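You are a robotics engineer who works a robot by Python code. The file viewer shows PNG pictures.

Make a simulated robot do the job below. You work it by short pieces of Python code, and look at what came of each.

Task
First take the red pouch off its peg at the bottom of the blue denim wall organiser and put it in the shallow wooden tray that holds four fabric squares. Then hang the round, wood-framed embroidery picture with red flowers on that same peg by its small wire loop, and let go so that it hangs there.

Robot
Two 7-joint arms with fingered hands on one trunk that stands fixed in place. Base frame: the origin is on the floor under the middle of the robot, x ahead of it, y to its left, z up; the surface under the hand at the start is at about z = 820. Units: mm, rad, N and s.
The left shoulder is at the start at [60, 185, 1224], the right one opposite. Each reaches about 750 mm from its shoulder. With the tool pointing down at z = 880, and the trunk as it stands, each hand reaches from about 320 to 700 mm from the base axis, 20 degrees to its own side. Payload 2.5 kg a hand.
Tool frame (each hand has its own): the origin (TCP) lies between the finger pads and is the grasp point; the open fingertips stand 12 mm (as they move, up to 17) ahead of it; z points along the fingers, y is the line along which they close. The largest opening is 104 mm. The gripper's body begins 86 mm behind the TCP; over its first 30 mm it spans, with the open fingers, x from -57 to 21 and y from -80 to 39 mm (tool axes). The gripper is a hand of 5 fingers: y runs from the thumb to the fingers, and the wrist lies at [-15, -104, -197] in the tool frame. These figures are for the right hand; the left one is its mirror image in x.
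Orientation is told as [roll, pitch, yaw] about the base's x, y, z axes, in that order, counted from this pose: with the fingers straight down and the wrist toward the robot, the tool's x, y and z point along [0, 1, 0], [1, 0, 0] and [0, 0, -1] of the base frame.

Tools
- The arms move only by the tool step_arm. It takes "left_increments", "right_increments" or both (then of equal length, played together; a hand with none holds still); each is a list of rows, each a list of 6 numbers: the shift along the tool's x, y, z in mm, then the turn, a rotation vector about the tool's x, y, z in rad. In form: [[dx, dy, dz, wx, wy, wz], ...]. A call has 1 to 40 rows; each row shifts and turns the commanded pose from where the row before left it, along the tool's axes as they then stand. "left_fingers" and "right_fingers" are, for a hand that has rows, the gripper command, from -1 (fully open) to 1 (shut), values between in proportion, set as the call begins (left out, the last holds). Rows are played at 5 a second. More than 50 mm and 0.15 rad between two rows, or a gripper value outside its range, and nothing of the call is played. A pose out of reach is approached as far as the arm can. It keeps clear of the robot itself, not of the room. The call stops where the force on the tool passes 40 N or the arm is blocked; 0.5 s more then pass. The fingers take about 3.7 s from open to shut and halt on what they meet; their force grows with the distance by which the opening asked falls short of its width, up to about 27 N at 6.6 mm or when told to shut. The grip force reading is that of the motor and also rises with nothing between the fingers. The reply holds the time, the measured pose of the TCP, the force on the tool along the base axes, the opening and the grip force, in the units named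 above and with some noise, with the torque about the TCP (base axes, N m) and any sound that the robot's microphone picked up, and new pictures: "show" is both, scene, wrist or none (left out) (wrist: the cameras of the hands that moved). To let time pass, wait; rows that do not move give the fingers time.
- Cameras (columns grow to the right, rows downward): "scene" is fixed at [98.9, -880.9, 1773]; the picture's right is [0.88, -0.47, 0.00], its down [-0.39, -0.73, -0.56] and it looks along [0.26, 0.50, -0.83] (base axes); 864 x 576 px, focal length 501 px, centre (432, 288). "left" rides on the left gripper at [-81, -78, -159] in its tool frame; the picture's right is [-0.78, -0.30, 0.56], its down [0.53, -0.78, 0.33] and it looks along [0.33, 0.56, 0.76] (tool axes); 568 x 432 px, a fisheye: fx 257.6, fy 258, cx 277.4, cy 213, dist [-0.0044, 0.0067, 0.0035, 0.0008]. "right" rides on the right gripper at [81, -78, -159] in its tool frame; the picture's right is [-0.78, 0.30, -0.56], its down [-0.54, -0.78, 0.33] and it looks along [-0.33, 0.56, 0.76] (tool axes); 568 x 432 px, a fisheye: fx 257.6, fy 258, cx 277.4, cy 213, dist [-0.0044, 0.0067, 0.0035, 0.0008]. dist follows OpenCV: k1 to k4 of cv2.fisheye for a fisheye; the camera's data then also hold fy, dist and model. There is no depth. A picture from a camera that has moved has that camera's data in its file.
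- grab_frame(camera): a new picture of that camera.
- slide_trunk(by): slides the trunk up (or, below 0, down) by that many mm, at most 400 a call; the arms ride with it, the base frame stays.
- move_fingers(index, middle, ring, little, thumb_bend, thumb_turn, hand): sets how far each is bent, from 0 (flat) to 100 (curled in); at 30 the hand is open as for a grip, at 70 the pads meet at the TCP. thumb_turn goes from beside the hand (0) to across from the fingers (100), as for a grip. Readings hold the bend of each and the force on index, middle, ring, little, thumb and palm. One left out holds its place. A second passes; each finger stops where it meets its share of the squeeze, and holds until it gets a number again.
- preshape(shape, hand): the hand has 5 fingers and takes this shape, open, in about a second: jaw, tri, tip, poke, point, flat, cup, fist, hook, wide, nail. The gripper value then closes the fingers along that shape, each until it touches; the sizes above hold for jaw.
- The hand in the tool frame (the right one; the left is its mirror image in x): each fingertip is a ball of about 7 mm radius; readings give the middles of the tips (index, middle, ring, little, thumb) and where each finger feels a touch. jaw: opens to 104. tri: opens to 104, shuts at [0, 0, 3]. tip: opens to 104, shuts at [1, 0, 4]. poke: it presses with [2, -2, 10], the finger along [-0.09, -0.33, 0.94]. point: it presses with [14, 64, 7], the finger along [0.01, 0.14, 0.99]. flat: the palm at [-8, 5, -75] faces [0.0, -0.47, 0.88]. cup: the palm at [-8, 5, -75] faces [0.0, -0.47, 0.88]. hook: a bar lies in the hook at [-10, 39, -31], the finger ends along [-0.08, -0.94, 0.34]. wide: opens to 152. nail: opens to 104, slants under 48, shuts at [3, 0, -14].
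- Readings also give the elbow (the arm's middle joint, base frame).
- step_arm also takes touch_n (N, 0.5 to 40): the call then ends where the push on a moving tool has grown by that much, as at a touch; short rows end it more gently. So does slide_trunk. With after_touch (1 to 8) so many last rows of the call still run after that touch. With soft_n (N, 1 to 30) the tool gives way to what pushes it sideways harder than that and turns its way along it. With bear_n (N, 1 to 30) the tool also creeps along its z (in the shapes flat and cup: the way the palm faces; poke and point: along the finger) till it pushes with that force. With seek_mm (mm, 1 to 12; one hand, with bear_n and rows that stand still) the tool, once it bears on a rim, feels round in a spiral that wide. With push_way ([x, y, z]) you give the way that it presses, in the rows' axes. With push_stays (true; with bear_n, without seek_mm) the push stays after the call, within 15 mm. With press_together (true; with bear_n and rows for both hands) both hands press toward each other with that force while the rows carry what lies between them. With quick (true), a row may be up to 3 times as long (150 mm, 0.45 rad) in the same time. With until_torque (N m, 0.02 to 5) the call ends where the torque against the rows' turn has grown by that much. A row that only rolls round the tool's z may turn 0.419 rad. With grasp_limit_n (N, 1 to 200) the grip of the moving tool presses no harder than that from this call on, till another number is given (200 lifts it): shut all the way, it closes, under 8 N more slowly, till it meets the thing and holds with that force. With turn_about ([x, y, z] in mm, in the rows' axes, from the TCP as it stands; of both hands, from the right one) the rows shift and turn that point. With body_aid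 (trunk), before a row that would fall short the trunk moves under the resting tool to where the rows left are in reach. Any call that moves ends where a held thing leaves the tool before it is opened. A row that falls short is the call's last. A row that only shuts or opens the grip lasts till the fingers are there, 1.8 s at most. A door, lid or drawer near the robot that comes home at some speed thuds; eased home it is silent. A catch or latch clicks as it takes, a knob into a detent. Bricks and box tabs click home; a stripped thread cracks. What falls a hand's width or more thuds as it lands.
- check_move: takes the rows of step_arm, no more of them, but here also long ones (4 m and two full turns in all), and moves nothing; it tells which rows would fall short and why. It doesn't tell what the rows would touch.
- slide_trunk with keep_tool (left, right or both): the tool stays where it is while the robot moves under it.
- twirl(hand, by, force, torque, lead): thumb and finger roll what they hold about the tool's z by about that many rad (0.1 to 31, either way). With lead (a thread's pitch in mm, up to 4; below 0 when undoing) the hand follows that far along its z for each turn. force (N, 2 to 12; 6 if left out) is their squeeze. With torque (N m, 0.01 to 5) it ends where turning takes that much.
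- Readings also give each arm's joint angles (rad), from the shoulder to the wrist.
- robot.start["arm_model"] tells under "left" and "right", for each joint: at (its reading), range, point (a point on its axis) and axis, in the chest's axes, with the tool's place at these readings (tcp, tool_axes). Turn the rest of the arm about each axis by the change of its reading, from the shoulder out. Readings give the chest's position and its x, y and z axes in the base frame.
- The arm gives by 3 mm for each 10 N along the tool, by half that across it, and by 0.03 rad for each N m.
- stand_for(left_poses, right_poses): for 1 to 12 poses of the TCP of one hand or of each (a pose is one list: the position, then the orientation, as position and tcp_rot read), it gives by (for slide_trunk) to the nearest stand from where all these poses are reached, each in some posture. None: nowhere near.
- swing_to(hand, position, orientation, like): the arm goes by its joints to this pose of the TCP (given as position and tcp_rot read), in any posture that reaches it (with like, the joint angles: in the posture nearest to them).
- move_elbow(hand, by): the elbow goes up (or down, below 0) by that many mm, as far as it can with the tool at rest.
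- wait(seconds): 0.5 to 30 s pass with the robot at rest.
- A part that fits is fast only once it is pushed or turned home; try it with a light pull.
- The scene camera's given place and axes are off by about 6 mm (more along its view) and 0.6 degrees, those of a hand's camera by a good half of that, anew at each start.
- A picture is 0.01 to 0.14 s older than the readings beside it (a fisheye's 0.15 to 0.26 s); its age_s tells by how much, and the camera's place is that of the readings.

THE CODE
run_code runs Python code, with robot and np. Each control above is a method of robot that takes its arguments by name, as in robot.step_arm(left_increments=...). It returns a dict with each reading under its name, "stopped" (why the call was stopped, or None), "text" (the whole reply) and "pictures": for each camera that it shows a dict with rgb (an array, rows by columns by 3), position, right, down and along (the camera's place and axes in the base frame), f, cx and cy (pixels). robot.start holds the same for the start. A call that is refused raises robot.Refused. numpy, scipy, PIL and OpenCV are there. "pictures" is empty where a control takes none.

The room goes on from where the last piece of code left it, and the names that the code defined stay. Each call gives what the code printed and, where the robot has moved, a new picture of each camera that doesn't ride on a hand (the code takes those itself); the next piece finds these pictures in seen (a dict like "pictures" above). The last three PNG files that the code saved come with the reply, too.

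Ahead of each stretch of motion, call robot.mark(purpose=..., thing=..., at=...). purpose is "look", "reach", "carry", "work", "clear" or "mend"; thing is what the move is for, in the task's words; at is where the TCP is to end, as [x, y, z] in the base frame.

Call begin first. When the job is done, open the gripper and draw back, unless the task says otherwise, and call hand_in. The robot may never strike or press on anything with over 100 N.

Request:
begin()

```text
The code runs in /workdir/runs/start0.
clock: 0.0
left_position: [72.7, 59.3, 614.1]
left_tcp_rot: [-0.443, 0.748, 0.365]
left_ft_force: [0.0, -0.4, 0.4]
left_moment: [-0.02, 0.0, -0.01]
left_finger_gap: 103.7
left_grasp_force: 0.1
left_shape: jaw
left_bend: [30.0, 30.0, 30.0, 30.0, 30.0, 97.0]
left_finger forces: [0.0, 0.1, 0.0, 0.1, 0.0, 0.1]
left_fingertips: [[-6.1, 58.8, 3.4], [11.4, 59.0, 4.4], [28.0, 60.1, 0.5], [42.5, 57.2, -18.5], [0.1, -58.9, 2.5]]
left_joint angles: [-0.66, 0.11, -0.195, 1.478, 0.45, -0.709, 0.541]
left_elbow: [-90.3, 211.6, 1002.6]
right_position: [264.6, -275.9, 1296.7]
right_tcp_rot: [0.002, 0.0, 0.001]
right_ft_force: [0.0, -0.3, -0.1]
right_moment: [-0.02, -0.03, 0.02]
right_finger_gap: 103.9
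right_grasp_force: 0.0
right_shape: jaw
right_bend: [30.0, 30.0, 30.0, 30.0, 30.0, 97.0]
right_finger forces: [0.0, 0.0, 0.0, 0.0, 0.1, 0.0]
right_fingertips: [[5.1, 57.9, 3.1], [-10.8, 59.5, 4.1], [-28.3, 59.4, 0.5], [-43.5, 56.9, -19.1], [0.2, -59.7, 1.9]]
right_joint angles: [0.586, 2.035, 0.424, 2.054, -0.998, 1.641, -2.524]
right_elbow: [3.5, -424.8, 1340.5]
trunk travel left (down, up): [-779.0, 71.0]
chest position: [-0.3, -1.8, 1225.0]
chest axes: [[1.0, 0.0002, -0.0003], [-0.0002, 1.0, 0.0012], [0.0003, -0.0012, 1.0]]
at 0 s; pictures: scene
```

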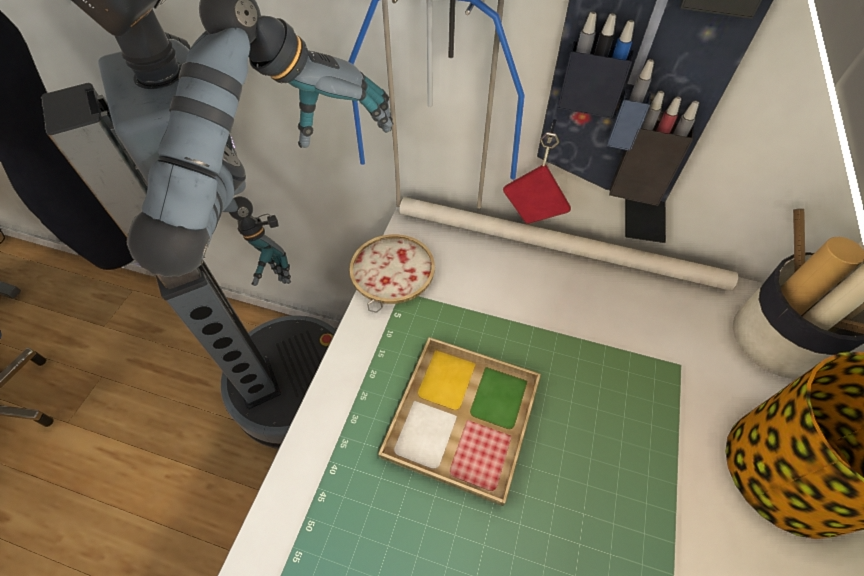

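```python
import cv2, json
from PIL import Image
print(robot.start.keys())
print(robot.start['arm_model'])
P=robot.start['pictures']
for k,v in P.items():
    print(k,{a:b for a,b in v.items() if a!='rgb'})
sc=P['scene']
def crop(p,x0,y0,x1,y1,s,name):
    im=Image.fromarray(p['rgb'] if isinstance(p,dict) else p).crop((x0,y0,x1,y1)).resize(((x1-x0)*s,(y1-y0)*s),Image.BICUBIC); im.save(name)
crop(sc,490,110,610,240,8,'a.png')
crop(sc,335,220,455,330,8,'b.png')
r=robot.grab_frame(camera='right')
print(r.keys())
Image.fromarray(r['pictures']['right']['rgb']).save('c.png')
```

```text
dict_keys(['stopped', 'text', 'clock', 'left_position', 'left_tcp_rot', 'left_ft_force', 'left_moment', 'left_finger_gap', 'left_grasp_force', 'left_shape', 'left_bend', 'left_finger forces', 'left_fingertips', 'left_joint angles', 'left_elbow', 'right_position', 'right_tcp_rot', 'right_ft_force', 'right_moment', 'right_finger_gap', 'right_grasp_force', 'right_shape', 'right_bend', 'right_finger forces', 'right_fingertips', 'right_joint angles', 'right_elbow', 'trunk travel left (down, up)', 'chest position', 'chest axes', 'pictures', 'arm_model'])
{'left': {'at': [-0.65973, 0.1103, -0.1953, 1.47847, 0.45012, -0.70808, 0.54175], 'range': [[-1.15192, 2.96706], [-0.40143, 2.56563], [-2.56563, 2.56563], [0.03491, 2.51327], [-2.86234, 2.86234], [-2.00713, 2.00713], [-3.00197, 3.00197]], 'point': [[59.6, 126.3, -0.2], [59.6, 186.5, -0.2], [10.3, 195.3, -63.9], [-89.5, 212.1, -224.7], [-45.7, 199.7, -295.3], [76.2, 168.0, -414.5], [80.3, 149.2, -466.1]], 'axis': [[0.0, -1.0, 0.0012], [0.7904, -0.0007, -0.6127], [0.6089, -0.1091, 0.7857], [-0.2195, -0.975, 0.0348], [-0.7029, 0.1828, 0.6874], [0.0967, -0.9329, 0.347], [-0.0756, 0.3407, 0.9371]], 'slides': [False, False, False, False, False, False, False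], 'tcp': [73.5, 61.3, -611.1], 'tool_axes': [[-0.5946, 0.739, -0.3167], [0.6848, 0.2591, -0.6811], [-0.4213, -0.6219, -0.6601]]}, 'right': {'at': [0.58678, 2.03436, 0.42377, 2.05425, -0.9978, 1.64113, -2.52322], 'range': [[-1.15192, 2.96706], [-0.40143, 2.56563], [-2.56563, 2.56563], [0.03491, 2.51327], [-2.86234, 2.86234], [-2.00713, 2.00713], [-3.00197, 3.00197]], 'point': [[59.6, -123.3, 0.1], [59.6, -183.5, 0.2], [39.6, -255.9, 30.4], [3.9, -421.2, 117.2], [54.1, -388.1, 175.8], [159.3, -287.6, 270.2], [192.5, -287.7, 226.3]], 'axis': [[0.0, -1.0, 0.0012], [-0.8325, -0.0007, -0.554], [-0.2477, -0.894, 0.3733], [-0.794, 0.4081, 0.4505], [0.6067, 0.5792, 0.5445], [-0.463, 0.8142, -0.3502], [0.602, -0.0011, -0.7985]], 'slides': [False, False, False, False, False, False, False], 'tcp': [263.8, -272.9, 73.0], 'tool_axes': [[-0.0002, 1.0, -0.0015], [1.0, 0.0002, 0.0002], [0.0002, -0.0015, -1.0]]}}
scene {'position': array([  98.9, -880.9, 1773. ]), 'right': array([ 0.884 , -0.4675,  0.    ]), 'down': array([-0.386 , -0.7299, -0.5641]), 'along': array([ 0.2637,  0.4987, -0.8257]), 'f': 501.2, 'cx': 432.0, 'cy': 288.0, 'age_s': 0.084}
right {'position': array([ 184.5, -194.5, 1455. ]), 'right': array([ 0.2973, -0.7759,  0.5565]), 'down': array([-0.7765, -0.5356, -0.332 ]), 'along': array([ 0.5556, -0.3334, -0.7617]), 'f': 257.6, 'cx': 277.4, 'cy': 213.0, 'fy': 258.0, 'dist': array([-0.0044,  0.0067,  0.0035,  0.0008]), 'model': 'fisheye', 'age_s': 0.191}
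left {'position': array([136. ,  76.3, 795.4]), 'right': array([ 0.0252, -0.9968,  0.0765]), 'down': array([-0.9899, -0.0143,  0.1409]), 'along': array([-0.1393, -0.0793, -0.9871]), 'f': 257.6, 'cx': 277.4, 'cy': 213.0, 'fy': 258.0, 'dist': array([-0.0044,  0.0067,  0.0035,  0.0008]), 'model': 'fisheye', 'age_s': 0.215}
dict_keys(['stopped', 'text', 'taken', 'pictures'])
at 0 s; pictures: a.png, b.png, c.png
```

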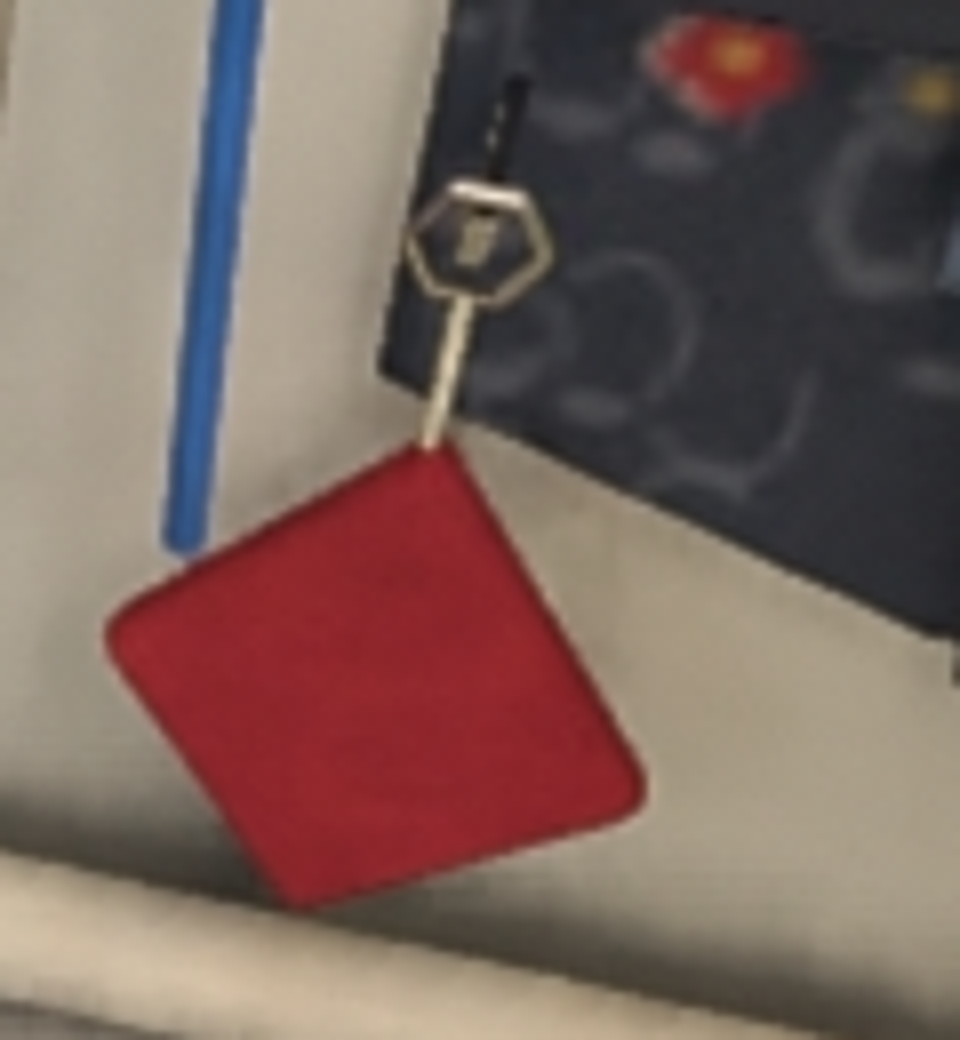

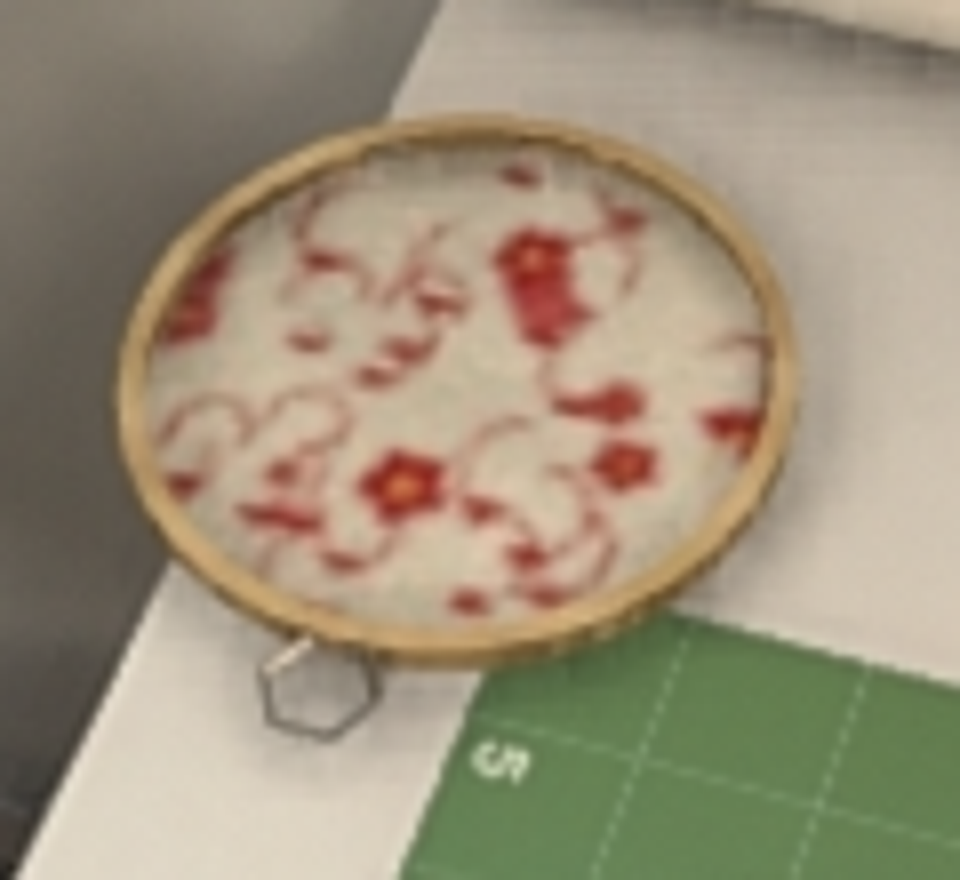

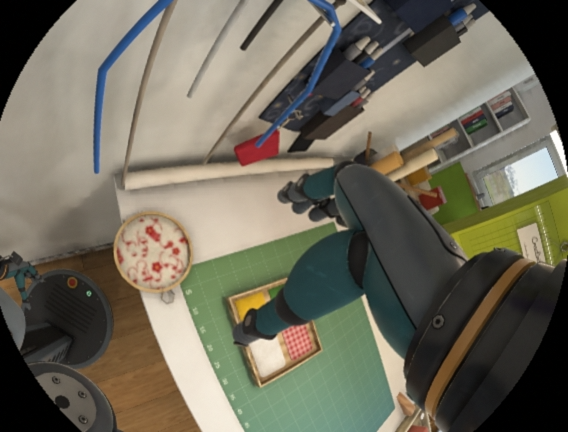

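```python
def ray(p,u,v):
    if p.get('model')=='fisheye':
        K=np.array([[p['f'],0,p['cx']],[0,p['fy'],p['cy']],[0,0,1.]])
        xd=(u-p['cx'])/p['f']; yd=(v-p['cy'])/p['fy']
        td=np.hypot(xd,yd); k=p['dist']; t=td
        for _ in range(30):
            t=td/(1+k[0]*t**2+k[1]*t**4+k[2]*t**6+k[3]*t**8)
        d=np.array([xd/td*np.sin(t),yd/td*np.sin(t),np.cos(t)])
    else:
        d=np.array([(u-p['cx'])/p['f'],(v-p['cy'])/p['f'],1.])
    w=d[0]*np.array(p['right'])+d[1]*np.array(p['down'])+d[2]*np.array(p['along'])
    return np.array(p['position'],float),w/np.linalg.norm(w)
def proj(p,X):
    d=np.array(X,float)-p['position']
    x,y,z=d@p['right'],d@p['down'],d@p['along']
    if p.get('model')=='fisheye':
        r=np.hypot(x,y); t=np.arctan2(r,z); k=p['dist']
        td=t*(1+k[0]*t**2+k[1]*t**4+k[2]*t**6+k[3]*t**8)
        return np.stack([p['cx']+p['f']*td*x/r,p['cy']+p['fy']*td*y/r],-1)
    return np.stack([p['cx']+p['f']*x/z,p['cy']+p['f']*y/z],-1)
def onz(p,u,v,z):
    o,d=ray(p,u,v); return o+d*(z-o[2])/d[2]
def onplane(p,u,v,P0,n):
    o,d=ray(p,u,v); return o+d*((np.array(P0)-o)@n)/(d@n)
def tri(*obs):
    A=np.zeros((3,3));b=np.zeros(3);R=[]
    for p,u,v in obs:
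        o,d=ray(p,u,v);M=np.eye(3)-np.outer(d,d);A+=M;b+=M@o;R.append((o,M))
    X=np.linalg.solve(A,b)
    return X,[round(float(np.linalg.norm(M@(X-o))),1) for o,M in R]
np.set_printoptions(precision=3,suppress=True)
def avg(cam,n=8):
    ims=[robot.grab_frame(camera=cam)['pictures'][cam] for _ in range(n)]
    p=dict(ims[-1]); p['rgb']=np.mean([i['rgb'].astype(float) for i in ims],0).round().astype(np.uint8)
    for k in ['position','right','down','along']:
        p[k]=np.mean([i[k] for i in ims],0)
    return p
sc0=avg('scene'); r0=avg('right'); l0=avg('left',2)
crop(r0,220,70,340,180,8,'a.png')
crop(r0,100,200,220,320,8,'b.png')
crop(r0,0,0,568,432,2,'c.png')
for n,uv in dict(e1=(219,575),e2=(357,291),e3=(397,207),mat1=(419,297),mat2=(681,365),mat3=(676,575),mat4=(281,575),tr1=(430,338),tr2=(541,373),tr3=(505,503),tr4=(379,455)).items():
    print(n,onz(sc0,*uv,820))
```

```text
e1 [-177.377 -649.089  820.   ]
e2 [ 247.305 -232.267  820.   ]
e3 [441.874 -38.476 820.   ]
mat1 [ 365.52  -313.408  820.   ]
mat2 [ 771.141 -719.72   820.   ]
mat3 [  491.332 -1002.732   820.   ]
mat4 [ -86.655 -697.067  820.   ]
tr1 [ 338.415 -418.703  820.   ]
tr2 [ 502.794 -598.276  820.   ]
tr3 [ 301.403 -776.018  820.   ]
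tr4 [ 138.015 -594.214  820.   ]
at 0 s; pictures: a.png, b.png, c.png
```

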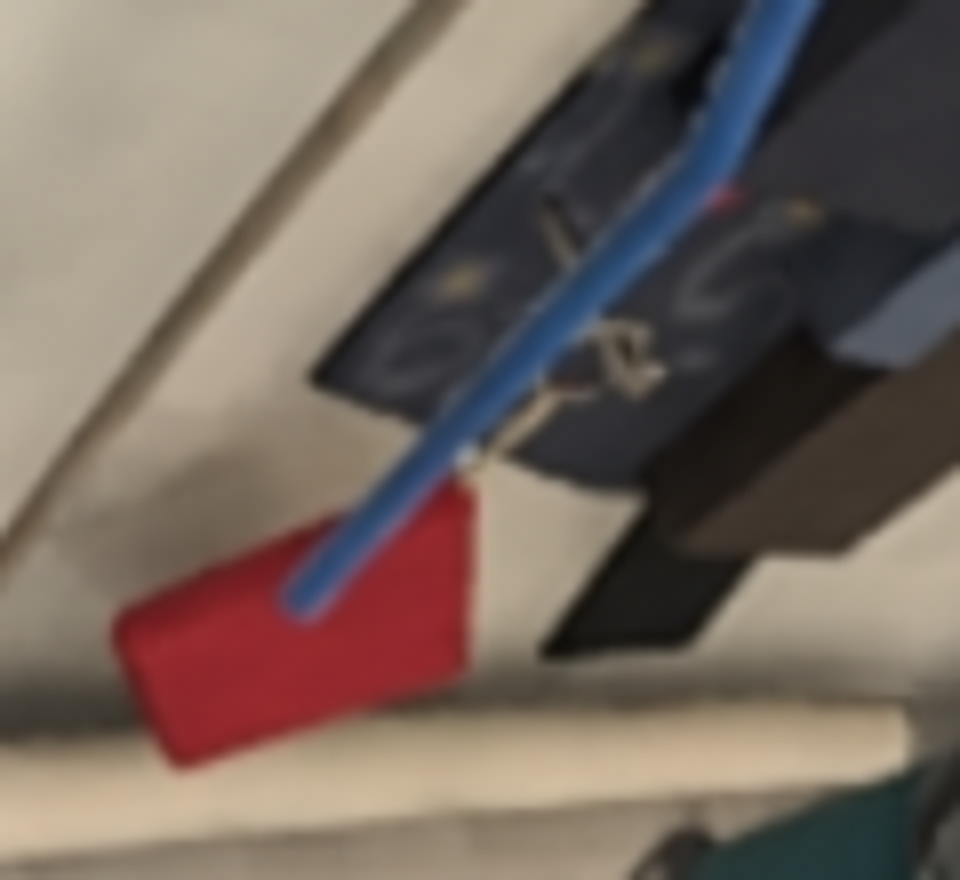

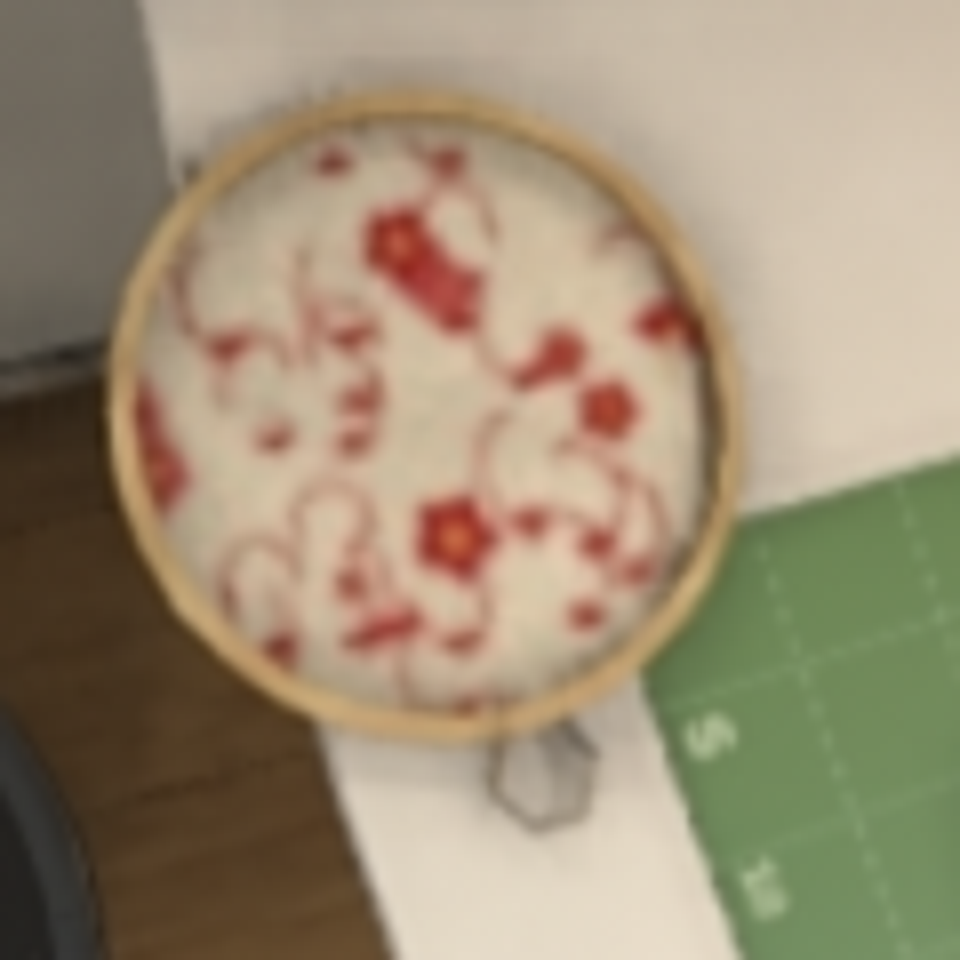

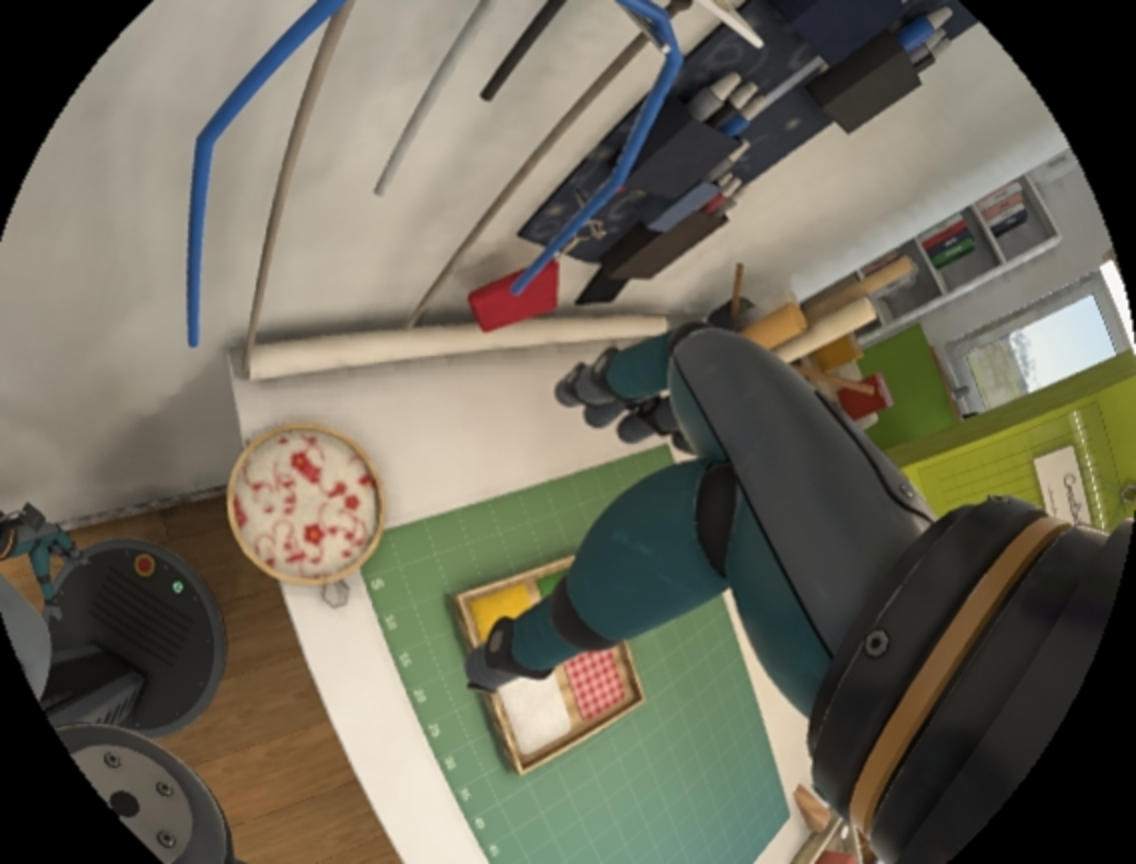

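```python
def A(u,v): return (sc0,490+u/8-.5,110+v/8-.5)
def B(u,v): return (sc0,335+u/8-.5,220+v/8-.5)
def Ar(u,v): return (r0,220+u/8-.5,70+v/8-.5)
def Br(u,v): return (r0,100+u/8-.5,200+v/8-.5)
def Cr(u,v): return (r0,u/2-.5,v/2-.5)
feat=dict(
 fl1=(B(403,487),Br(455,537)), fl2=(B(532,258),Br(398,243)), fl3=(B(624,465),Br(607,408)), loop=(B(320,690),Br(543,775)),
 looptip=(B(322,740),Br(543,830)),
 five=(B(500,760),Br(711,737)),
 orgcorner=(A(380,372),Ar(310,380)), pegbase=(A(517,78),Ar(548,205)), pegtip=(A(472,258),Ar(640,385)),
 pleft=(A(105,632),Ar(113,628)), pbot=(A(293,912),Ar(180,772)), pright=(A(648,795),Ar(467,672)), ptop=(A(432,445),Ar(470,470)),
 bluetip=(A(185,548),Ar(305,605)),
 bluetipL=((sc0,362,163),Cr(193,345)),
 blueknee=((sc0,521,95),Ar(715,165)),
 tr1=((sc0,430,338),Cr(453,595)), tr3=((sc0,505,503),Cr(644,701)), tr4=((sc0,379,455),Cr(520,773)),
 mat2=((sc0,681,365),Cr(667,446)),
 rollL=((sc0,402,205),Cr(250,362)),rollR=((sc0,737,281),Cr(667,324)),
 blk=((sc0,625,237),Ar(540,658)),
)
F={}
for k,o in feat.items():
    F[k],e=tri(*o); print(k,F[k].round(1),e)
```

```text
fl1 [ 316.7 -226.4  806.8] [2.7, 2.7]
fl2 [ 389.4 -164.1  803. ] [2.2, 2.2]
fl3 [ 378.5 -249.7  806.6] [2.0, 2.0]
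loop [ 264.3 -283.3  813.1] [3.2, 3.2]
looptip [ 254.8 -292.6  803.4] [8.0, 8.0]
five [ 300.6 -326.5  810.1] [2.6, 2.6]
orgcorner [ 700.1 -234.1 1036.3] [1.8, 1.8]
pegbase [ 706.6 -251.9 1139.4] [0.6, 0.6]
pegtip [ 659.7 -300.4 1139.2] [2.4, 2.4]
pleft [ 622.9 -231.   971.9] [1.9, 1.9]
pbot [ 664.  -286.3  886.7] [0.9, 0.9]
pright [ 725.  -346.5  958.5] [2.4, 2.4]
ptop [ 674.4 -287.3 1065.2] [3.4, 3.4]
bluetip [ 614.  -268.9 1038.5] [1.5, 1.5]
bluetipL [370.2 -16.9 978.5] [2.8, 2.8]
blueknee [ 604.9 -262.3 1235.5] [2.4, 2.4]
tr1 [ 333.4 -420.5  822.9] [4.1, 4.1]
tr3 [ 296.4 -777.6  834.5] [1.9, 1.9]
tr4 [ 136.  -598.1  833.4] [1.5, 1.5]
mat2 [ 778.7 -717.8  804.5] [2.8, 2.8]
rollL [456.8 -36.2 817.5] [0.5, 0.5]
rollR [1026.4 -622.8  837.5] [3.2, 3.2]
blk [ 873.5 -408.1  850.4] [1.6, 1.6]
at 0 s; pictures: none, as the robot has not moved
```

```python
from scipy.spatial.transform import Rotation as Rot, Slerp
from scipy.optimize import least_squares
AM=robot.start['arm_model']
U=np.array([1,-1,0])/2**.5; V=np.array([1,1,0])/2**.5; Z=np.array([0,0,1.])
RM=np.stack([U,V,Z],1)
def W(u,v,z): return RM@np.array([u,v,z],float)
def uvz(X): return np.array(X)@RM
R0=np.array([[0,1,0],[1,0,0],[0,0,-1.]]).T
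def rpy2R(r): return Rot.from_euler('xyz',r).as_matrix()@R0
def R2rpy(R): return Rot.from_matrix(R@R0.T).as_euler('xyz')
def fk(h,q,chest=(-0.3,-1.8,1225.)):
    m=AM[h];R=np.eye(3);t=np.zeros(3);pts=[];axs=[]
    for i in range(7):
        p=np.array(m['point'][i]);a=np.array(m['axis'][i]);a=a/np.linalg.norm(a)
        pts.append(R@p+t+chest);axs.append(R@a)
        Ri=Rot.from_rotvec(a*(q[i]-m['at'][i])).as_matrix()
        t=R@(p-Ri@p)+t;R=R@Ri
    return R@np.array(m['tcp'])+t+chest, R@np.array(m['tool_axes']).T, np.array(pts),np.array(axs)
for h in ['left','right']:
    p,R,pts,_=fk(h,robot.start[h+'_joint angles']);print(p,R2rpy(R),robot.start[h+'_tcp_rot']);print(uvz(pts))
    print(fk(h,np.zeros(7))[:2])
for k in F: print(k,uvz(F[k]).round(1))
def Ryz(y,z):
    z=np.array(z,float);z/=np.linalg.norm(z);y=np.array(y,float);y-=z*(y@z);y/=np.linalg.norm(y)
    return np.stack([np.cross(y,z),y,z],1)
def rows_between(p0,Ra,p1,Rb,n=None,ms=40,mr=0.12):
    rv=Rot.from_matrix(Ra.T@Rb).as_rotvec()
    if n is None: n=int(max(1,np.ceil(np.linalg.norm(p1-p0)/ms),np.ceil(np.linalg.norm(rv)/mr)))
    rows=[];R=Ra.copy()
    for i in range(n):
        rows.append(list(map(float,np.r_[R.T@(p1-p0)/n,rv/n])));R=R@Rot.from_rotvec(rv/n).as_matrix()
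    return rows
pR=np.array(robot.start['right_position']);RR=rpy2R(robot.start['right_tcp_rot'])
rows=rows_between(pR,RR,W(560,265,965),Ryz(V,U))
print(len(rows))
c=robot.check_move(right_increments=rows);print(c)
```

```text
[ 72.696  59.523 613.81 ] [-0.447  0.75   0.362] [-0.443, 0.748, 0.365]
[[ -46.103  129.966 1224.8  ]
 [ -88.671  172.534 1224.8  ]
 [-129.75   143.866 1161.111]
 [-212.195   85.108 1000.334]
 [-172.502  107.295  929.703]
 [ -63.979  171.065  810.417]
 [ -47.843  160.617  758.81 ]]
(array([ 24.251, 168.706, 479.431]), array([[-0.   ,  0.799, -0.602],
       [ 1.   , -0.001, -0.001],
       [-0.001, -0.601, -0.799]]))
[ 263.574 -274.779 1298.007] [-0.002  0.     0.   ] [0.002, 0.0, 0.001]
[[ 130.39   -46.528 1225.1  ]
 [ 172.958  -89.095 1225.2  ]
 [ 209.993 -154.417 1255.454]
 [ 301.595 -296.499 1342.372]
 [ 313.712 -237.566 1400.936]
 [ 317.096  -92.058 1495.246]
 [ 340.66   -68.685 1451.338]]
(array([  24.2  , -171.113,  479.863]), array([[-0.   ,  0.799, -0.602],
       [ 1.   , -0.001, -0.001],
       [-0.001, -0.602, -0.799]]))
fl1 [384.   63.8 806.8]
fl2 [391.4 159.3 803. ]
fl3 [444.2  91.1 806.6]
loop [387.3 -13.4 813.1]
looptip [387.1 -26.7 803.4]
five [443.4 -18.3 810.1]
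orgcorner [ 660.6  329.6 1036.3]
pegbase [ 677.8  321.5 1139.4]
pegtip [ 678.9  254.  1139.2]
pleft [603.8 277.1 971.9]
pbot [672.  267.1 886.7]
pright [757.7 267.7 958.5]
ptop [ 680.   273.7 1065.2]
bluetip [ 624.3  244.  1038.5]
bluetipL [273.8 249.8 978.5]
blueknee [ 613.2  242.2 1235.5]
tr1 [533.1 -61.5 822.9]
tr3 [ 759.4 -340.3  834.5]
tr4 [ 519.  -326.7  833.4]
mat2 [1058.2   43.   804.5]
rollL [348.6 297.4 817.5]
rollR [1166.1  285.4  837.5]
blk [906.2 329.1 850.4]
15
{'stopped': None, 'text': 'right hand would fall short: row 11, 12, 13, 14, 15 (row 11: joint 2, 5 at its end (1 is at the shoulder); short by 16.0 mm and 0.052 rad; another posture of the arm reaches the last pose; with body_aid the robot looks for a place from which the rows are in reach)\nright fingertips at the last pose, as now bent (base frame): [[626.0, -169.0, 959.0], [628.0, -169.0, 976.0], [625.0, -167.0, 993.0], [610.0, -154.0, 1008.0], [543.0, -251.0, 965.0]]', 'right hand would fall short': 'row 11, 12, 13, 14, 15 (row 11: joint 2, 5 at its end (1 is at the shoulder); short by 16.0 mm and 0.052 rad; another posture of the arm reaches the last pose; with body_aid the robot looks for a place from which the rows are in reach)', 'right fingertips at the last pose, as now bent (base frame)': [[626.0, -169.0, 959.0], [628.0, -169.0, 976.0], [625.0, -167.0, 993.0], [610.0, -154.0, 1008.0], [543.0, -251.0, 965.0]], 'pictures': {}}
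at 0 s; pictures: scene
```

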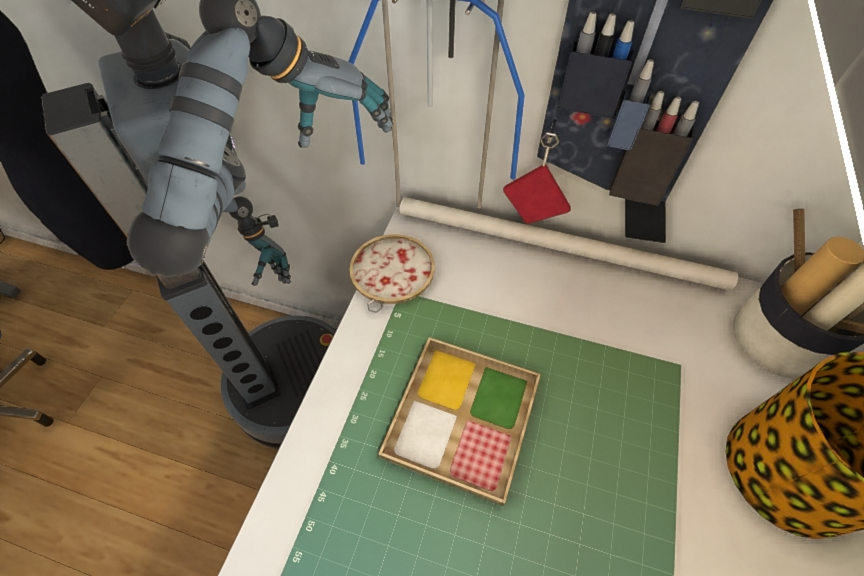

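```python
def ik(h,p,R,q0,chest=(-0.3,-1.8,1225.),wq=0.5,qref=None,margin=0.03):
    rg=np.array(AM[h]['range']);q0=np.clip(q0,rg[:,0]+margin+1e-3,rg[:,1]-margin-1e-3)
    if qref is None:qref=q0
    def f(q):
        pp,RR_,_,_=fk(h,q,chest)
        return np.r_[pp-p,200*Rot.from_matrix(RR_@R.T).as_rotvec(),wq*(q-qref)]
    def J(q):
        pp,RR_,pts,axs=fk(h,q,chest)
        return np.r_[np.cross(axs,pp-pts).T,200*axs.T,wq*np.eye(7)]
    s=least_squares(f,q0,jac=J,bounds=(rg[:,0]+margin,rg[:,1]-margin),max_nfev=60)
    return s.x,np.linalg.norm(s.fun[:6])
def allik(h,p,R,n=30,chest=(-0.3,-1.8,1225.)):
    rg=np.array(AM[h]['range']);rs=np.random.RandomState(0);out=[]
    for i in range(n):
        q,e=ik(h,p,R,rs.uniform(rg[:,0],rg[:,1]),chest)
        if e<1.5 and all(np.abs(q-o).max()>.3 for o in out): out.append(q)
    out.sort(key=lambda q:(np.sign(q[5]),q[1]))
    for q in out:
        pts=fk(h,q,chest)[2]
        print('  ',q.round(2),'elbow',uvz(pts[3]).round(),'margin',np.minimum(q-rg[:,0],rg[:,1]-q).min().round(2))
    return out
print('backhand pouch');s1=allik('right',W(630,272,965),Ryz(V,U))
print('handshake pouch (thumb behind)');s=allik('right',W(630,272,965),Ryz(-V,U+V))
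print('tray palm up');s2=allik('right',W(590,-200,860),Ryz(-Z,U-.4*Z))
print('tray palm down');s3=allik('right',W(590,-200,900),Ryz(Z,U-.9*Z))
print('left pick');s4=allik('left',W(315,95,810),Ryz(-Z,U))
```

```text
backhand pouch
   [ 0.36 -0.17  0.24  1.32  0.33 -0.08 -2.13] elbow [225.  19. 982.] margin 0.24
   [ 0.35 -0.13  0.18  1.32 -0.15 -0.08 -1.6 ] elbow [230.  11. 980.] margin 0.27
   [ 0.34 -0.01  0.02  1.32 -0.96 -0.15 -0.63] elbow [249. -10. 978.] margin 0.39
   [ 0.36  0.15 -0.2   1.32 -1.13 -0.3  -0.25] elbow [278. -36. 981.] margin 0.55
   [ 0.47  0.41 -0.61  1.32 -1.06 -0.56  0.08] elbow [ 332.  -66. 1008.] margin 0.81
   [ 0.63  0.55 -0.95  1.32 -0.94 -0.74  0.27] elbow [ 368.  -73. 1039.] margin 0.95
   [ 1.17  0.62 -1.9   1.32 -0.6  -1.09  0.71] elbow [ 421.  -39. 1130.] margin 0.66
   [ 0.99  0.64 -1.59  1.32 -0.72 -0.99  0.56] elbow [ 411.  -57. 1100.] margin 0.98
   [ 0.45 -0.37  0.56  1.32 -2.02  0.26 -0.08] elbow [ 201.   63. 1003.] margin 0.03
   [ 0.34 -0.05  0.08  1.32  2.33  0.12  2.31] elbow [242.  -3. 978.] margin 0.35
   [ 0.37  0.2  -0.27  1.32  2.01  0.35  2.97] elbow [288. -43. 984.] margin 0.03
   [ 0.79  0.62 -1.25  1.32  2.3   0.87 -2.73] elbow [ 392.  -69. 1068.] margin 0.27
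handshake pouch (thumb behind)
   [ 0.48 -0.34  0.47  1.07 -2.39 -0.45 -2.79] elbow [ 211.   64. 1005.] margin 0.06
   [ 0.43 -0.2   0.2   1.07 -1.98 -0.58 -2.97] elbow [229.  38. 993.] margin 0.03
   [ 0.53  0.24 -0.63  1.07 -1.16 -1.06 -2.97] elbow [ 315.  -22. 1005.] margin 0.03
   [ 1.23  0.36 -2.16  1.07 -0.06 -1.48 -2.37] elbow [ 399.   23. 1127.] margin 0.41
   [ 0.73  0.4  -1.14  1.07 -0.79 -1.28 -2.81] elbow [ 361.  -26. 1041.] margin 0.19
   [ 0.5  -0.37  0.54  1.07  0.63  0.43  0.42] elbow [ 208.   71. 1010.] margin 0.03
   [ 0.44 -0.23  0.24  1.07  1.11  0.56  0.19] elbow [226.  42. 994.] margin 0.18
   [ 0.49  0.18 -0.51  1.07  1.88  0.99  0.14] elbow [302. -17. 998.] margin 0.59
   [ 0.74  0.4  -1.14  1.07  2.35  1.28  0.33] elbow [ 362.  -26. 1042.] margin 0.51
tray palm up
   [ 0.69 -0.04  1.68  1.85 -0.23 -1.4   2.11] elbow [ 301.   25. 1016.] margin 0.36
   [ 0.23  0.    1.28  1.85  0.05 -1.44  2.61] elbow [235. -57. 964.] margin 0.39
   [ 1.37  0.24  2.23  1.85 -0.55 -1.09  1.36] elbow [ 407.   31. 1162.] margin 0.33
   [-0.36  0.35  0.82  1.85  0.42 -1.27 -2.97] elbow [ 196. -217.  988.] margin 0.03
   [-0.96  0.96  0.54  1.85  0.61 -0.85 -2.17] elbow [ 257. -327. 1128.] margin 0.19
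   [ 2.94  1.36  2.21  1.85  0.14 -0.48 -0.88] elbow [ 376. -264. 1263.] margin 0.03
   [ 0.84  1.74 -1.8   1.85  0.36 -0.53 -1.29] elbow [ 348. -295. 1239.] margin 0.67
   [-0.01  1.76 -1.09  1.85  0.2  -0.49 -0.98] elbow [ 370. -272. 1258.] margin 0.67
   [-0.57  1.88 -0.68  1.85 -0.03 -0.47 -0.58] elbow [ 393. -238. 1275.] margin 0.58
   [ 0.86 -0.01  1.82  1.85  2.82  1.35 -1.21] elbow [ 328.   42. 1046.] margin 0.04
   [ 1.19  0.12  2.09  1.85  2.66  1.21 -1.56] elbow [ 381.   47. 1117.] margin 0.2
   [-0.17  0.2   0.95  1.85 -2.83  1.36 -0.07] elbow [ 199. -162.  966.] margin 0.03
   [ 1.61  0.45  2.4   1.85  2.53  0.91 -2.1 ] elbow [ 433.  -13. 1220.] margin 0.16
   [ 0.53  1.73 -1.54  1.85 -2.83  0.51  1.95] elbow [ 356. -288. 1246.] margin 0.03
tray palm down
   [ 0.02 -0.15  1.4   1.79  1.28 -0.64 -1.33] elbow [164. -68. 955.] margin 0.25
   [ 0.57 -0.09  1.95  1.79  1.02 -1.17 -1.62] elbow [267.  14. 993.] margin 0.31
   [-0.36 -0.01  1.02  1.79  1.37 -0.22 -1.07] elbow [ 124. -160.  968.] margin 0.39
   [ 0.91  0.12  2.29  1.79  0.76 -1.5  -1.89] elbow [ 348.   21. 1051.] margin 0.27
   [-0.58  0.17  0.79  1.79 -1.2  -0.08  1.72] elbow [ 122. -225.  997.] margin 0.57
   [-0.83  0.47  0.53  1.79 -1.33 -0.48  2.17] elbow [ 152. -297. 1053.] margin 0.32
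   [-1.09  0.96  0.25  1.79 -1.12 -1.    2.44] elbow [ 243. -336. 1138.] margin 0.06
   [-0.04  1.56 -1.33  1.79 -0.74 -1.52  2.84] elbow [ 366. -277. 1202.] margin 0.16
   [ 2.38  1.59  2.54  1.79 -0.76 -1.5   2.83] elbow [ 364. -280. 1202.] margin 0.03
   [ 0.19 -0.17  1.57  1.79 -1.93  0.8   1.73] elbow [191. -36. 960.] margin 0.23
   [-0.55  0.14  0.82  1.79  2.34  0.04 -1.86] elbow [ 120. -215.  991.] margin 0.52
   [-0.8   0.43  0.57  1.79  1.8   0.42 -1.  ] elbow [ 146. -289. 1045.] margin 0.36
   [ 0.12  1.56 -1.5   1.79  2.4   1.52 -0.3 ] elbow [ 367. -277. 1202.] margin 0.46
   [ 2.48  1.59  2.43  1.79  2.39  1.51 -0.31] elbow [ 364. -279. 1202.] margin 0.13
left pick
   [-0.56 -0.27 -0.56  1.66 -0.02 -0.45  2.53] elbow [-118.   28.  998.] margin 0.13
   [-0.47 -0.14 -0.69  1.66 -0.21 -0.46  2.89] elbow [-128.   60.  982.] margin 0.11
   [ 0.91 -0.07 -2.36  1.66 -0.3  -1.19 -1.22] elbow [  78.  294. 1049.] margin 0.2
   [-0.3   0.03 -0.91  1.66 -0.43 -0.55 -2.88] elbow [-130.  118.  963.] margin 0.12
   [-0.04  0.17 -1.23  1.66 -0.55 -0.69 -2.41] elbow [-110.  188.  955.] margin 0.57
   [ 0.3   0.22 -1.62  1.66 -0.54 -0.88 -1.98] elbow [-61. 255. 968.] margin 0.62
   [-0.08  0.15 -1.18  1.66  2.6   0.67  0.67] elbow [-115.  178.  955.] margin 0.26
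   [ 0.45  0.2  -1.8   1.66  2.63  0.96  1.33] elbow [-33. 276. 981.] margin 0.23
at 0 s; pictures: none, as the robot has not moved
```

```python
def redness(p):
    a=p['rgb'].astype(float); return (a[...,0]-a[...,1])
def contour(p,box,thr=None,s=8):
    x0,y0,x1,y1=box
    a=cv2.resize(redness(p)[y0:y1,x0:x1].astype(np.float32),None,fx=s,fy=s,interpolation=cv2.INTER_CUBIC)
    if thr is None: thr=(np.percentile(a,90)+np.percentile(a,20))/2*0.9
    cs,_=cv2.findContours((a>thr).astype(np.uint8),cv2.RETR_EXTERNAL,cv2.CHAIN_APPROX_NONE)
    c=max(cs,key=len)[:,0,:].astype(float); c=c[::max(1,len(c)//150)]
    return (c+.5)/s-.5+[x0,y0]
def pouch_pts(x):
    c=W(*x[:3]);R=RM@Rot.from_euler('zxy',[x[3],x[4],x[5]]).as_matrix();a,b,t=x[6:9]
    e1=np.array([1,0,1])/2**.5;e2=np.array([-1,0,1])/2**.5;r=5;out=[]
    for s1 in(-1,1):
        for s2 in(-1,1):
            for th in np.linspace(0,np.pi/2,5):
                for s3 in(-1,1):
                    out.append(e1*s1*(a/2-r+r*np.cos(th))+e2*s2*(b/2-r+r*np.sin(th))+np.array([0,s3*t/2,0]))
    return np.array(out)@R.T+c
def hull_d(P2,c):
    from scipy.spatial import ConvexHull
    eq=ConvexHull(P2).equations
    return (c@eq[:,:2].T+eq[:,2]).max(1)
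cs=contour(sc0,(495,160,580,232));cr=contour(r0,(228,122,286,172))
def f(x): return np.r_[hull_d(proj(sc0,pouch_pts(x))+x[9:11],cs),hull_d(proj(r0,pouch_pts(x)),cr),x[9:11]*.3]
s=least_squares(f,[678,272,968,0,0,0,118,118,14,0,0],loss='cauchy',f_scale=.4,x_scale=[1,1,1,.01,.01,.01,1,1,1,1,1]);print(s.x,np.median(abs(s.fun)))
Rp=Ryz(U+Z,V)
for dz in (-130,-180,-230):
    print(dz);allik('right',W(678,274,968),Rp,20,chest=(0,-1.8,1225+dz))
print(robot.stand_for(right_poses=[list(map(float,np.r_[W(678,276,968),R2rpy(Rp)])),list(map(float,np.r_[W(645,-200,825),R2rpy(Ryz(U+V,-Z))]))]))
print(robot.check_move(right_increments=rows_between(pR,RR,W(660,140,975+180),Rp)+rows_between(W(660,140,975+180),Rp,W(678,276,968+180),Rp))['text'])
```

```text
[653.859 255.384 999.673   0.037  -0.025   0.165 109.085 122.449   9.552
  10.246   6.454] 0.25880939821905713
-130
   [ 1.27  0.18  2.19  0.53  0.32 -1.37 -1.41] elbow [ 394.   41. 1007.] margin 0.37
   [ 0.92  0.2   0.81  0.53  1.7  -1.06 -1.2 ] elbow [375.  15. 948.] margin 0.5
   [ 0.85  0.32  0.32  0.53  2.24 -0.92 -1.27] elbow [381.  -9. 941.] margin 0.5
   [ 1.32  0.56 -2.44  0.53 -1.22 -1.19 -1.79] elbow [ 426.  -24. 1023.] margin 0.12
   [ 0.9   0.56 -0.71  0.53 -2.83 -0.85 -1.6 ] elbow [405. -46. 961.] margin 0.03
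   [ 0.98  0.62 -1.08  0.53 -2.44 -0.89 -1.7 ] elbow [413. -51. 975.] margin 0.43
   [ 1.21  0.63 -1.93  0.53 -1.67 -1.06 -1.81] elbow [ 425.  -41. 1008.] margin 0.5
   [ 0.85  0.32  0.32  0.53 -0.9   0.92  1.88] elbow [381.  -9. 941.] margin 0.5
   [ 0.9   0.57 -0.71  0.53  0.31  0.85  1.54] elbow [405. -47. 961.] margin 0.5
-180
   [ 1.42  0.07  2.11  0.81  0.32 -1.43 -1.29] elbow [385.  72. 996.] margin 0.46
   [ 0.86  0.19  0.61  0.81  1.75 -0.91 -0.96] elbow [367.  15. 887.] margin 0.59
   [ 0.8   0.32  0.28  0.81  2.14 -0.77 -1.03] elbow [376. -14. 882.] margin 0.72
   [ 0.89  0.68 -0.7   0.81 -2.77 -0.65 -1.6 ] elbow [413. -76. 920.] margin 0.09
   [ 1.49  0.71 -2.3   0.81 -1.37 -1.08 -1.91] elbow [ 440.  -56. 1015.] margin 0.27
   [ 0.98  0.74 -0.99  0.81 -2.44 -0.7  -1.74] elbow [421. -82. 938.] margin 0.42
   [ 1.18  0.79 -1.51  0.81 -1.97 -0.83 -1.88] elbow [433. -81. 970.] margin 0.77
   [ 0.78  0.4   0.09  0.81 -0.75  0.71  2.03] elbow [383. -31. 884.] margin 0.77
   [ 0.86  0.65 -0.59  0.81  0.23  0.63  1.6 ] elbow [409. -72. 913.] margin 0.77
   [ 0.94  0.72 -0.87  0.81  0.56  0.67  1.45] elbow [418. -80. 930.] margin 0.77
-230
   [ 1.5  -0.01  1.96  0.95  0.37 -1.43 -1.15] elbow [374.  91. 969.] margin 0.39
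   [ 0.85  0.26  0.41  0.95  1.79 -0.77 -0.76] elbow [374.   3. 839.] margin 0.66
   [ 0.99  0.8  -0.87  0.96 -2.55 -0.53 -1.68] elbow [426. -95. 898.] margin 0.32
   [ 1.55  0.84 -2.07  0.95 -1.55 -0.89 -1.96] elbow [444. -85. 982.] margin 0.49
   [ 1.14  0.86 -1.2   0.96 -2.19 -0.61 -1.84] elbow [ 434. -100.  922.] margin 0.67
   [ 0.81  0.47 -0.01  0.96 -0.78  0.57  2.2 ] elbow [392. -43. 843.] margin 0.8
   [ 0.91  0.73 -0.63  0.96  0.26  0.49  1.64] elbow [418. -87. 880.] margin 0.92
   [ 1.05  0.83 -1.01  0.96  0.76  0.56  1.38] elbow [429. -98. 908.] margin 0.92
{'stopped': None, 'text': 'by: -300.0', 'by': -300.0, 'pictures': {}}
right hand would fall short: row 11, 12, 13, 14, 17 (row 11: joint 7 at its end (1 is at the shoulder); short by 24.0 mm and 0.105 rad; another posture of the arm reaches the last pose; with body_aid the robot looks for a place from which the rows are in reach)
right fingertips at the last pose, as now bent (base frame): [[702.0, -307.0, 1194.0], [712.0, -316.0, 1182.0], [718.0, -327.0, 1170.0], [711.0, -347.0, 1158.0], [646.0, -253.0, 1107.0]]
at 0 s; pictures: scene
```

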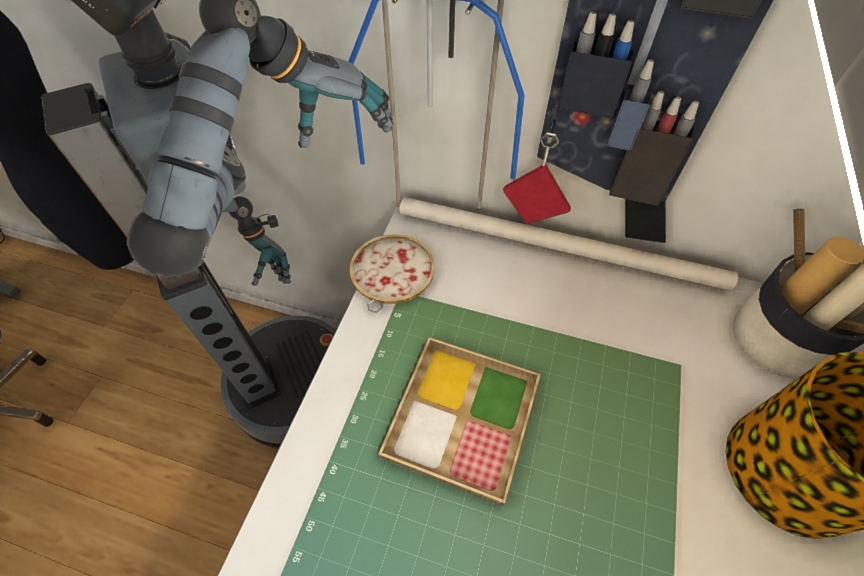

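```python
def rob(d,s=.4): return np.sign(d)*s*np.sqrt(np.log1p((d/s)**2))
def f(x): return np.r_[rob(hull_d(proj(sc0,pouch_pts(x))+x[9:11],cs)),rob(hull_d(proj(r0,pouch_pts(x)),cr)),x[9:11]*.5]
s=least_squares(f,[678,272,968,0,0,0.1,118,118,14,0,0],x_scale=[1,1,1,.01,.01,.01,1,1,1,1,1]);print(s.x,np.median(abs(s.fun)))
from PIL import ImageDraw
def overlay(p,box,sz,name,pts2=(),lines=(),gam=1.0):
    x0,y0,x1,y1=box
    a=(255*(p['rgb']/255.)**gam).astype(np.uint8)
    im=Image.fromarray(a).crop(box).resize(((x1-x0)*sz,(y1-y0)*sz),Image.BICUBIC);d=ImageDraw.Draw(im)
    T=lambda q:((q[0]-x0+.5)*sz,(q[1]-y0+.5)*sz)
    for q in pts2:
        a,b=T(q);d.ellipse([a-2,b-2,a+2,b+2],fill=(0,255,0))
    for L in lines: d.line([T(q) for q in L],fill=(0,255,255))
    im.save(name)
overlay(sc0,(490,110,610,240),8,'a.png',proj(sc0,pouch_pts(s.x))+s.x[9:11],gam=.7)
overlay(r0,(220,80,320,180),10,'b.png',proj(r0,pouch_pts(s.x)),gam=.7)
overlay(sc0,(330,0,800,330),3,'c.png',gam=.7)
```

```text
[675.106 268.974 975.894  -0.005  -0.034   0.143 115.934 131.639   3.122
   0.733   0.345] 0.24503681553568835
at 0 s; pictures: a.png, b.png, c.png
```

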